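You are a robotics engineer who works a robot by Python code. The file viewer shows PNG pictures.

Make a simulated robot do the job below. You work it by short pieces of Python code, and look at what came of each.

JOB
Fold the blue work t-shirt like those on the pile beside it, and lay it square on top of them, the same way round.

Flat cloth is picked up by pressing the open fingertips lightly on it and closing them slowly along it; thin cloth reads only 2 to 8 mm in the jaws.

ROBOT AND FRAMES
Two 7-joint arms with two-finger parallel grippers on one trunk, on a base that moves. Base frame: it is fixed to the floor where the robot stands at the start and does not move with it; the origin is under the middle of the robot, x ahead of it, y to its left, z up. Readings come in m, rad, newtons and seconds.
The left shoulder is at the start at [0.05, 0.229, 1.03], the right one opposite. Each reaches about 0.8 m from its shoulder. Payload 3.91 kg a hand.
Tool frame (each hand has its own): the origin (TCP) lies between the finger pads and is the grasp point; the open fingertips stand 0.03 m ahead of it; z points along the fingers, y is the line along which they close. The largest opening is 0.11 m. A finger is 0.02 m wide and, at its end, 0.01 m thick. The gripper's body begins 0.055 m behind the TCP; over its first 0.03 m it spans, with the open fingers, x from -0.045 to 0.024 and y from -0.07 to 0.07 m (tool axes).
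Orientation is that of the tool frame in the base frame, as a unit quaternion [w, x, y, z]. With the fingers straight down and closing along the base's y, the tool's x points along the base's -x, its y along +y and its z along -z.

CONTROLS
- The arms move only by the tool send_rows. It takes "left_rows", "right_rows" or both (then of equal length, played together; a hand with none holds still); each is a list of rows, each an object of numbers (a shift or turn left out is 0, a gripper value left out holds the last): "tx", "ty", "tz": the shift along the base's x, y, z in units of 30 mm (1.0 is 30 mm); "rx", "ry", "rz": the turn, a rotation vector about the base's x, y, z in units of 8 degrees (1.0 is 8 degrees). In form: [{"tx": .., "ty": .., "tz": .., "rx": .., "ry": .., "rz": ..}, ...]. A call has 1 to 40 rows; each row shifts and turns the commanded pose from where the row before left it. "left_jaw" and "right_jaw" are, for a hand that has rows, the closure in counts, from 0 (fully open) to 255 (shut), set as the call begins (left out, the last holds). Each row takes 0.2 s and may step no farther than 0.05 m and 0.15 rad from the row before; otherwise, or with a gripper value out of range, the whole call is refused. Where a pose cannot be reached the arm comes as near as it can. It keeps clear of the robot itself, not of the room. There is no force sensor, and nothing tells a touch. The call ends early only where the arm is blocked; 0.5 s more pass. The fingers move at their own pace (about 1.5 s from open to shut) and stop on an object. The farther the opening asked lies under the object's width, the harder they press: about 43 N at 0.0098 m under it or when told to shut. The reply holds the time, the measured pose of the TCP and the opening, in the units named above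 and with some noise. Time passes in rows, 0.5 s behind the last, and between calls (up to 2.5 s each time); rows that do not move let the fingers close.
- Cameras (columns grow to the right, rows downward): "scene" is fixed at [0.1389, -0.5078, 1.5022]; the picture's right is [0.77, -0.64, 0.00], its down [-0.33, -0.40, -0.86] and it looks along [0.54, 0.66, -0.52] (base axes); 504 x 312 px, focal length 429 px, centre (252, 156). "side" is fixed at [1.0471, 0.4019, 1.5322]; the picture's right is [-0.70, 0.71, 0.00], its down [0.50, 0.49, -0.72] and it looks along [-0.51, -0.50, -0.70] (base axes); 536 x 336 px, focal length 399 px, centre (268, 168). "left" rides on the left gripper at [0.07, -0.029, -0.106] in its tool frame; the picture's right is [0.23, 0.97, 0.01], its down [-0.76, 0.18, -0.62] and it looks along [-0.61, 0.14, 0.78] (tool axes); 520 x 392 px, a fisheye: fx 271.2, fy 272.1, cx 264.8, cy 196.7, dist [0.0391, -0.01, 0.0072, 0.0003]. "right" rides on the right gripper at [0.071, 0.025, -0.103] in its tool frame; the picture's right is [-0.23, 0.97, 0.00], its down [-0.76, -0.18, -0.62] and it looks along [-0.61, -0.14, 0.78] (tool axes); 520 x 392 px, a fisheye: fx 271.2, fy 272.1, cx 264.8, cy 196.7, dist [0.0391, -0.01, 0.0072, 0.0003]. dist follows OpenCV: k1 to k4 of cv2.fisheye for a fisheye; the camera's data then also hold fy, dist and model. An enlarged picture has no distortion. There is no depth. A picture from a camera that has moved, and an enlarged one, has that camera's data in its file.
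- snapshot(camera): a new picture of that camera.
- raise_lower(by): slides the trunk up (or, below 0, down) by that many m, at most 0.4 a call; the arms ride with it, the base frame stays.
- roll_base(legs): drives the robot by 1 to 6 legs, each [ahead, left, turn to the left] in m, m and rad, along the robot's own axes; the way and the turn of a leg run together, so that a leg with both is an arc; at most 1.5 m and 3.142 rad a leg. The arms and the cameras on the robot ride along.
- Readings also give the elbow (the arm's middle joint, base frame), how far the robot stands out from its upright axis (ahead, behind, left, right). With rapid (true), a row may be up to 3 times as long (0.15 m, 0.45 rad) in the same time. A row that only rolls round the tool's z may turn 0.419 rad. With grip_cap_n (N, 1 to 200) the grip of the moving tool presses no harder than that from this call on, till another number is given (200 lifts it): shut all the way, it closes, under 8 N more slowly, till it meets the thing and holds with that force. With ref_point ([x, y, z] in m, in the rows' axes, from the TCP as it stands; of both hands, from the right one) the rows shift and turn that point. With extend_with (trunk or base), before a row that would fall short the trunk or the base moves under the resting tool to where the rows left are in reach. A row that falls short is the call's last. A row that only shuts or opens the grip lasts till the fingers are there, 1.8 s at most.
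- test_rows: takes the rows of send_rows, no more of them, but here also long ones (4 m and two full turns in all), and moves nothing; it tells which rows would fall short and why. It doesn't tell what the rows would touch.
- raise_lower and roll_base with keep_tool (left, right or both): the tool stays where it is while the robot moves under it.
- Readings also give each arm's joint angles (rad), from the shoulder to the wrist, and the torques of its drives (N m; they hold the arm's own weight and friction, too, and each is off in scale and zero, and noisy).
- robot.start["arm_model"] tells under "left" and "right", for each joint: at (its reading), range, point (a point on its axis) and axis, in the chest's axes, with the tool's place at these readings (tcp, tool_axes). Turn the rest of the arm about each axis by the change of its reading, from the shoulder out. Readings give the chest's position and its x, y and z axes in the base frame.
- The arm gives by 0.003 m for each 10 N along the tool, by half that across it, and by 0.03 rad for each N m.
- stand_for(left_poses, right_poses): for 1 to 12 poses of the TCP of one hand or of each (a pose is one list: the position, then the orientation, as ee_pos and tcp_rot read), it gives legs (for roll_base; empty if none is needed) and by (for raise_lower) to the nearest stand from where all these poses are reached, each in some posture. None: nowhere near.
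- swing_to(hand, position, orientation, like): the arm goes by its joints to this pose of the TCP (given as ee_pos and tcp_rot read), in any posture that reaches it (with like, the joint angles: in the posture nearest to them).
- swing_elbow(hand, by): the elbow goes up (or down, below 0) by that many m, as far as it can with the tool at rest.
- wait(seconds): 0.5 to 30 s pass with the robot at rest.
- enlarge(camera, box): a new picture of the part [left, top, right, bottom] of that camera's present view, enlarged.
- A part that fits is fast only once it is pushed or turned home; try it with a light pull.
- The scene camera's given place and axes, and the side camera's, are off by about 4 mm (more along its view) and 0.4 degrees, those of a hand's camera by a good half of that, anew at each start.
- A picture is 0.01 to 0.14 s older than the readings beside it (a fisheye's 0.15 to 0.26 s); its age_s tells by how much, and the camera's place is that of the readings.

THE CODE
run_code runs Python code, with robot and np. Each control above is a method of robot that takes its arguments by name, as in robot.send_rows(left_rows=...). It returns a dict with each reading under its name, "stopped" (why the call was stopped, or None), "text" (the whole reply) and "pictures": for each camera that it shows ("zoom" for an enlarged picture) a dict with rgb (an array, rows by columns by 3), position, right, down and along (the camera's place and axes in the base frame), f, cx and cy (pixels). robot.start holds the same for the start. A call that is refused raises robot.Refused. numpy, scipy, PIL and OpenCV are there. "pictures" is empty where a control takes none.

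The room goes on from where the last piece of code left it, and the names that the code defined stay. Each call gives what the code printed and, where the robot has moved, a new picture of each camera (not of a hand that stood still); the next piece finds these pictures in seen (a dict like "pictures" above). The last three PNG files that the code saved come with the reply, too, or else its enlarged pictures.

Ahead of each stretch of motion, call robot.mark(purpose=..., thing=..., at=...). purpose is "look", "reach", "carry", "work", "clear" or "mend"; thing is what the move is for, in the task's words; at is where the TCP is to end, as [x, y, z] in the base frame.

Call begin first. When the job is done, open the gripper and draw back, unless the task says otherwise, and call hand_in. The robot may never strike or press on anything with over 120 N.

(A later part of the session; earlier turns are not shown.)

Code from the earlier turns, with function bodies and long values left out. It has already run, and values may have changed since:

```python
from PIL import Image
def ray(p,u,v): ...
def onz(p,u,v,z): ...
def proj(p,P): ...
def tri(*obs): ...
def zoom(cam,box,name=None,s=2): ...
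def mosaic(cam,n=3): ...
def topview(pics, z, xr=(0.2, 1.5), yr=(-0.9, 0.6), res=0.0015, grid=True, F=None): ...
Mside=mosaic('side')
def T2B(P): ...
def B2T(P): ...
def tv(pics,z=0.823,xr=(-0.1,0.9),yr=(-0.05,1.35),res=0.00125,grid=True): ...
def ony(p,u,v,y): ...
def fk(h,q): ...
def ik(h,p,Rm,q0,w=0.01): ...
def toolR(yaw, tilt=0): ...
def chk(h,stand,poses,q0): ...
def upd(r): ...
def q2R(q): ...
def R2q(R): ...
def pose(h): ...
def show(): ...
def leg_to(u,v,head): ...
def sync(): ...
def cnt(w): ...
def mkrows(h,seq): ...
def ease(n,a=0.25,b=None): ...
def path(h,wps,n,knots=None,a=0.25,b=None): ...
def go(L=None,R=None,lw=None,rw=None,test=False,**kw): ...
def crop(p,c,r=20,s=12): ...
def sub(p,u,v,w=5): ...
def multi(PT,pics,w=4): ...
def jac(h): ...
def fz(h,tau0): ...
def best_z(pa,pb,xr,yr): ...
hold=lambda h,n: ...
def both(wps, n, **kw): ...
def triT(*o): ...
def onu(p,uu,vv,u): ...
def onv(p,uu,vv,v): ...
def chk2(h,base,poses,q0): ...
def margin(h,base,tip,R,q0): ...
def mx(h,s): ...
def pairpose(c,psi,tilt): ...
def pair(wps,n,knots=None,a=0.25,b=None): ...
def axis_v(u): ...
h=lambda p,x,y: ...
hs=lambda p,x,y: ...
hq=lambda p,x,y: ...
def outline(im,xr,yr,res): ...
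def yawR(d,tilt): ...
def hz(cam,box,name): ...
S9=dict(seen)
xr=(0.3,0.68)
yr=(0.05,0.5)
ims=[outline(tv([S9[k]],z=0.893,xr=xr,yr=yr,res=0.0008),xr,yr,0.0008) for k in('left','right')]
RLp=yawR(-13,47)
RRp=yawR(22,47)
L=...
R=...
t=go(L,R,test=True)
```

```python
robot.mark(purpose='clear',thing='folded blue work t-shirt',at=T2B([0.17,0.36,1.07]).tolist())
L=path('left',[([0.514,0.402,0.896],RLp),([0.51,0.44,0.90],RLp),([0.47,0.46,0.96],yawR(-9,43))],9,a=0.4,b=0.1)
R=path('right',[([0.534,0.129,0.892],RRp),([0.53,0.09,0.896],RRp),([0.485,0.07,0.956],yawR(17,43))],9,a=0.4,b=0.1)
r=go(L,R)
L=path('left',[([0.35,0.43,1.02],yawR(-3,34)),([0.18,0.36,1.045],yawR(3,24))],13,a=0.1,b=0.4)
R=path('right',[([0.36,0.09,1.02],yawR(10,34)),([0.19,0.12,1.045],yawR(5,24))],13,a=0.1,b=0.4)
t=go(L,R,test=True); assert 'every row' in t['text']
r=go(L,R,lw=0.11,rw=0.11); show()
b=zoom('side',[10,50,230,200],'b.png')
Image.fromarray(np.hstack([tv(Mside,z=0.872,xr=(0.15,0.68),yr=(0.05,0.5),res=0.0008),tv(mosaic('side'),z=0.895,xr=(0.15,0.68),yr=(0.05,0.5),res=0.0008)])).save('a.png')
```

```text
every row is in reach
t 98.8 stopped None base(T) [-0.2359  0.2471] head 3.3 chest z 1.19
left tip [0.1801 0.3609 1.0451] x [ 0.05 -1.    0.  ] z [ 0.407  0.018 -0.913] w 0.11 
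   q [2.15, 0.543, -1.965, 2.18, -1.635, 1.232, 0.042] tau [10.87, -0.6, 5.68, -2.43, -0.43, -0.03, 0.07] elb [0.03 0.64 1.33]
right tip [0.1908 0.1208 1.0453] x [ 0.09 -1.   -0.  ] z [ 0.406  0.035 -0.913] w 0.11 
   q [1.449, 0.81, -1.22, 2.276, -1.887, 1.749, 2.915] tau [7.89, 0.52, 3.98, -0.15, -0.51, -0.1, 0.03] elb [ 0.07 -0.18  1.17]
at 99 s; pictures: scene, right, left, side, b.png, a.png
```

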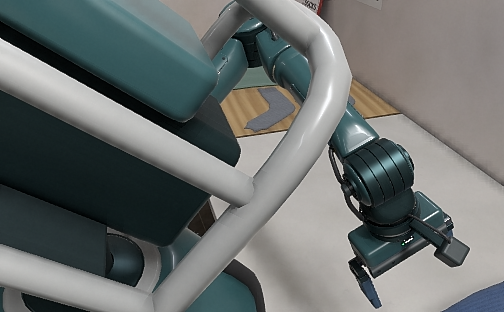

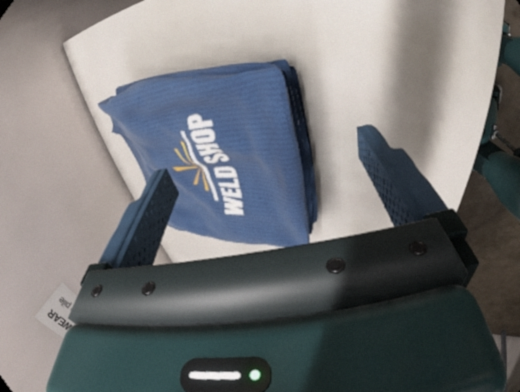

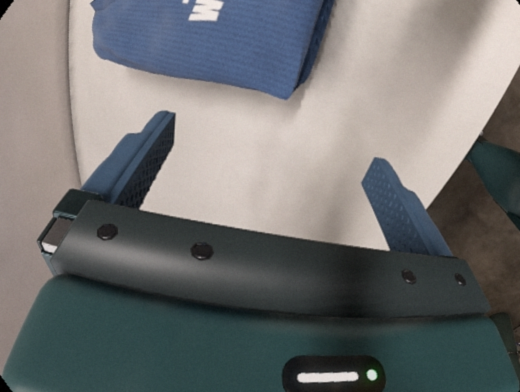

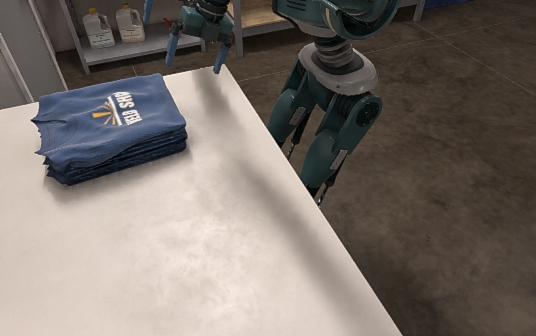

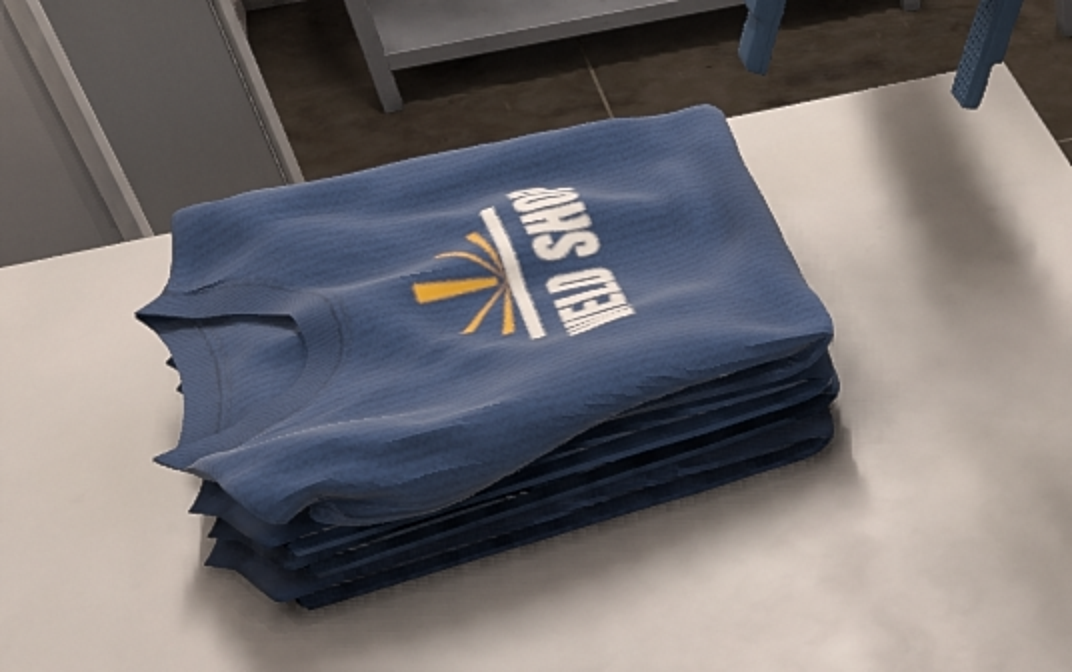

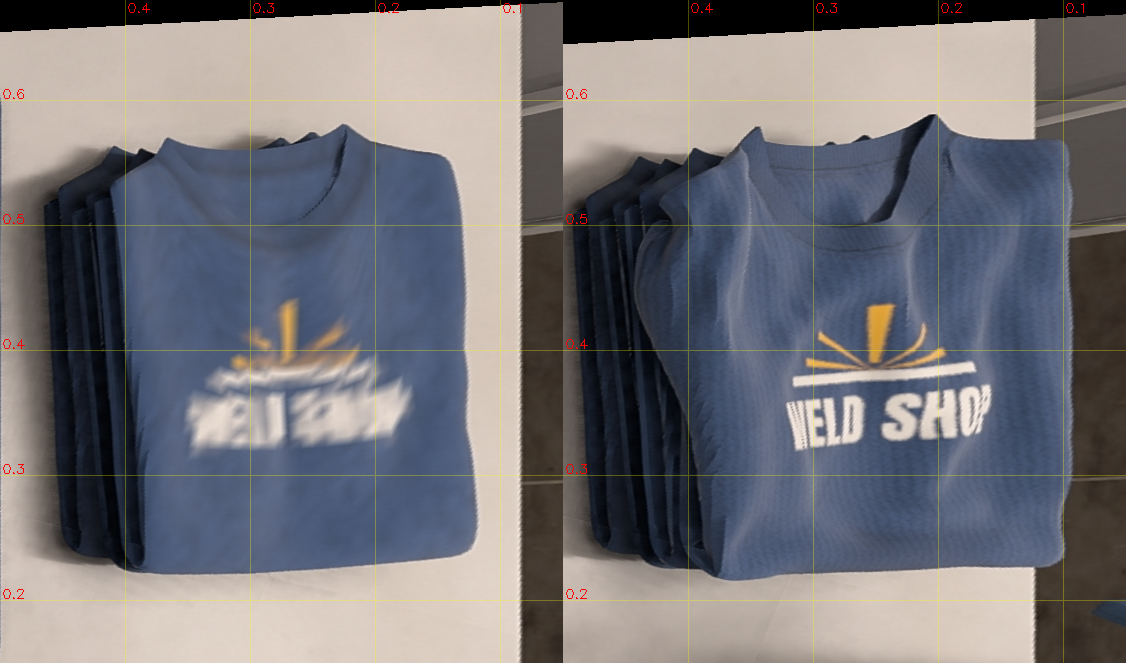

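```python
S10=dict(seen)
xr=(0.15,0.68);yr=(0.05,0.5)
ims=[outline(tv([S10[k]],z=0.895,xr=xr,yr=yr,res=0.0008),xr,yr,0.0008) for k in('left','right')]
Image.fromarray(np.hstack(ims)).save('a.png')
a=hz('right',[80,40,340,270],'b.png')
c=hz('left',[70,0,350,130],'c.png')
```

```text
at 99 s; pictures: a.png, b.png, c.png
```

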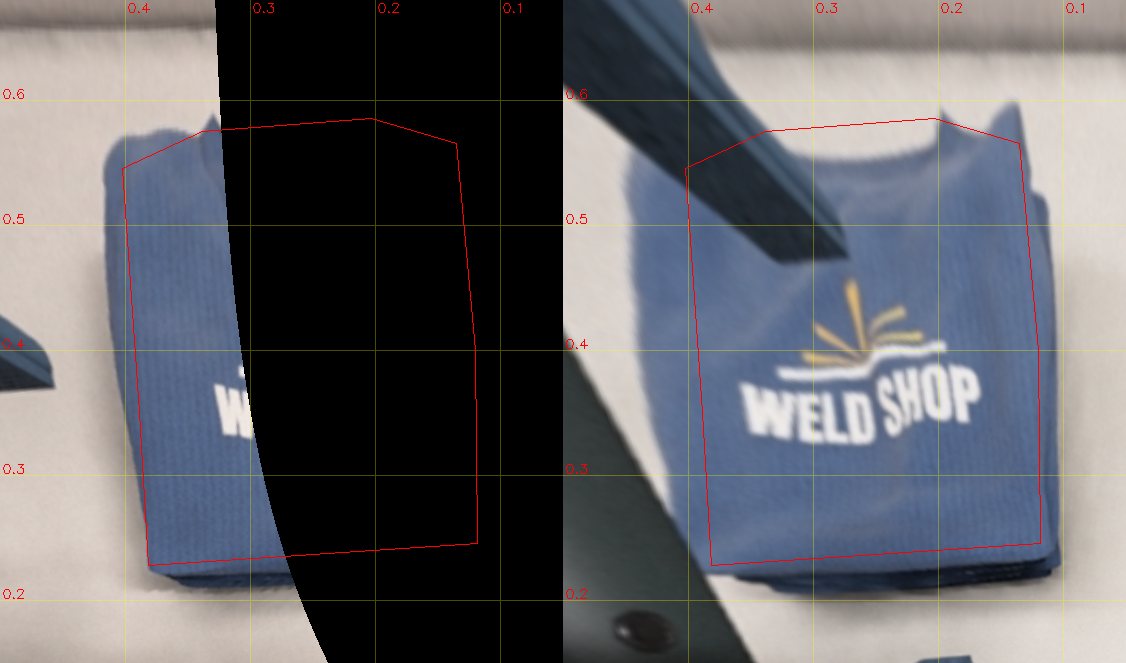

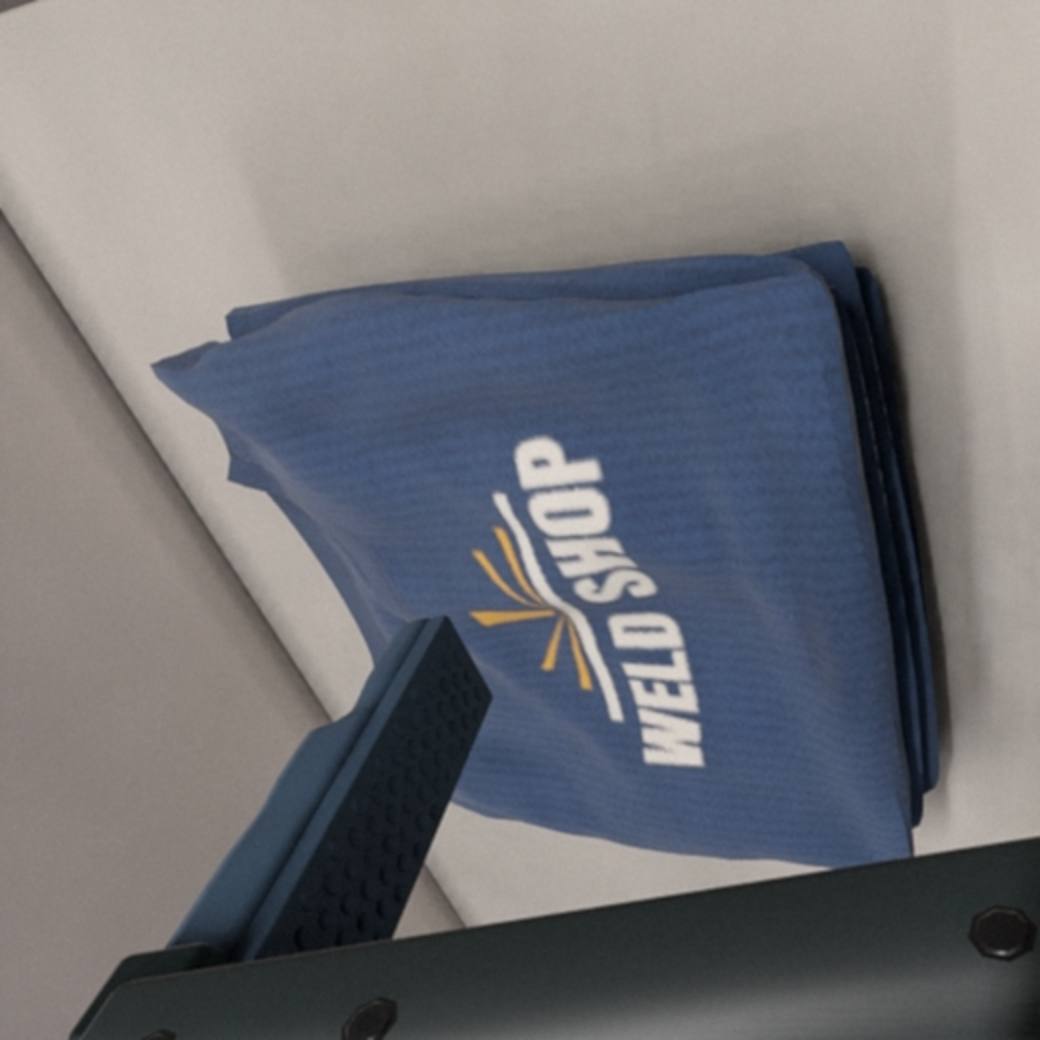

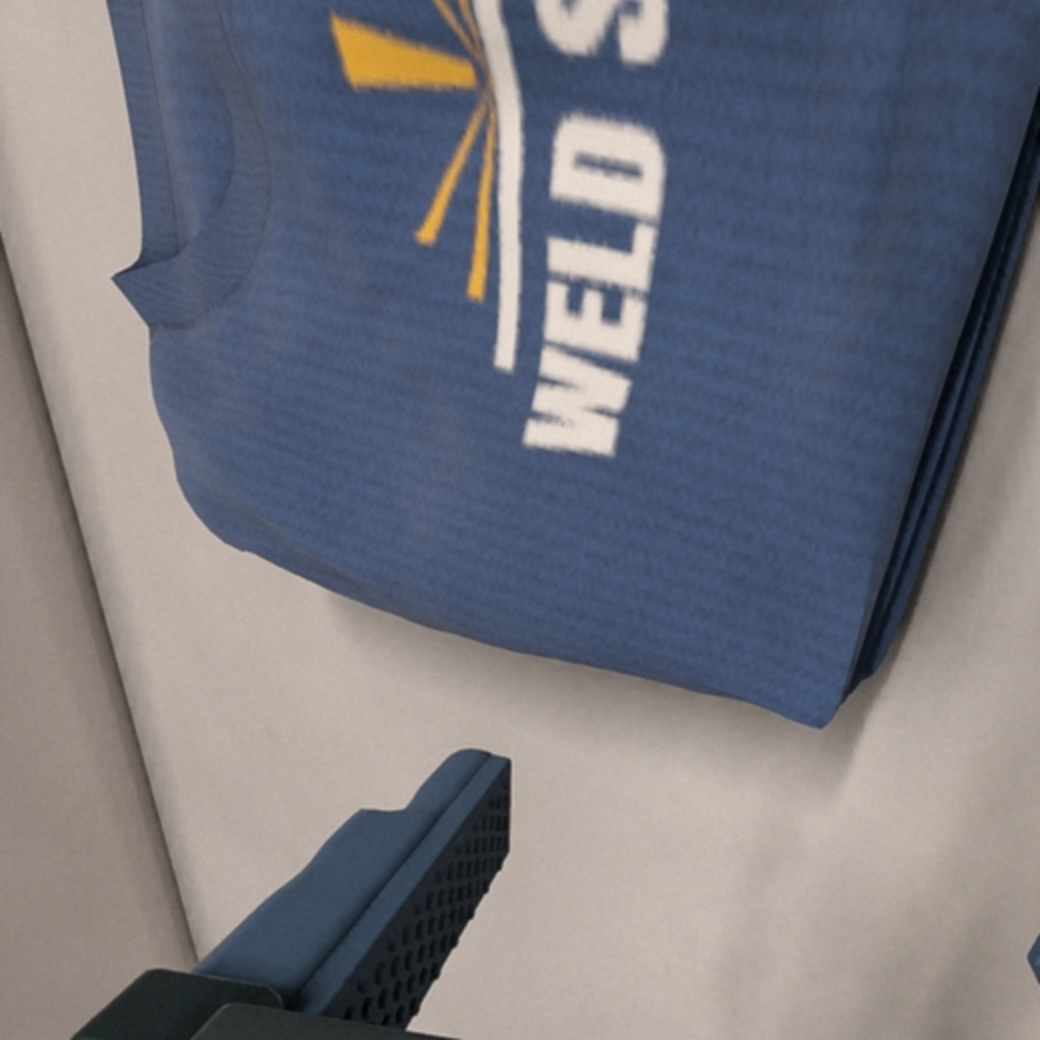

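```python
print('R shoulder',triT(hs(b,174,214),hs(a,152,366)))
print('R collar',triT(hs(b,135,314),hs(a,229,481)))
print('L collar',triT(hs(b,153,460),hs(c,112,277)))
print('L shoulder',triT(hs(b,283,524),hs(c,215,535)),triT(hs(b,225,460),hs(c,160,400)))
print('ray tip',triT(hs(b,415,294),hs(a,478,619),hs(c,342,52)))
print('near L',triT(hs(b,832,332),hs(c,822,727)),'near R',triT(hs(b,716,106),hs(a,822,278)))
b2=zoom('side',[10,50,230,200])
print(np.abs(b2['rgb'].astype(float)-b['rgb']).mean())
```

```text
R shoulder (array([0.5623, 0.1301, 0.9129]), array([0.0016, 0.0016]))
R collar (array([0.5908, 0.1988, 0.8938]), array([0.0016, 0.0016]))
L collar (array([0.5853, 0.3311, 0.8912]), array([0.0059, 0.0059]))
L shoulder (array([0.5257, 0.4149, 0.9004]), array([0.0121, 0.0121])) (array([0.5453, 0.3657, 0.9066]), array([0.0067, 0.0067]))
ray tip (array([0.4355, 0.2538, 0.9072]), array([0.0057, 0.005 , 0.008 ]))
near L (array([0.2211, 0.3797, 0.8986]), array([0.0021, 0.0021])) near R (array([0.2318, 0.111 , 0.8995]), array([0.002, 0.002]))
0.7368588604596067
at 99 s; pictures: 230_zoom.png
```

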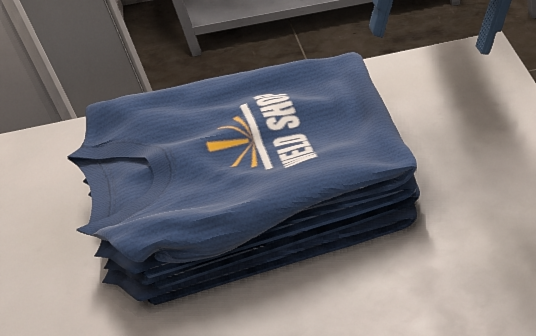

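Request:
hand_in()

```text
Handed in.
```

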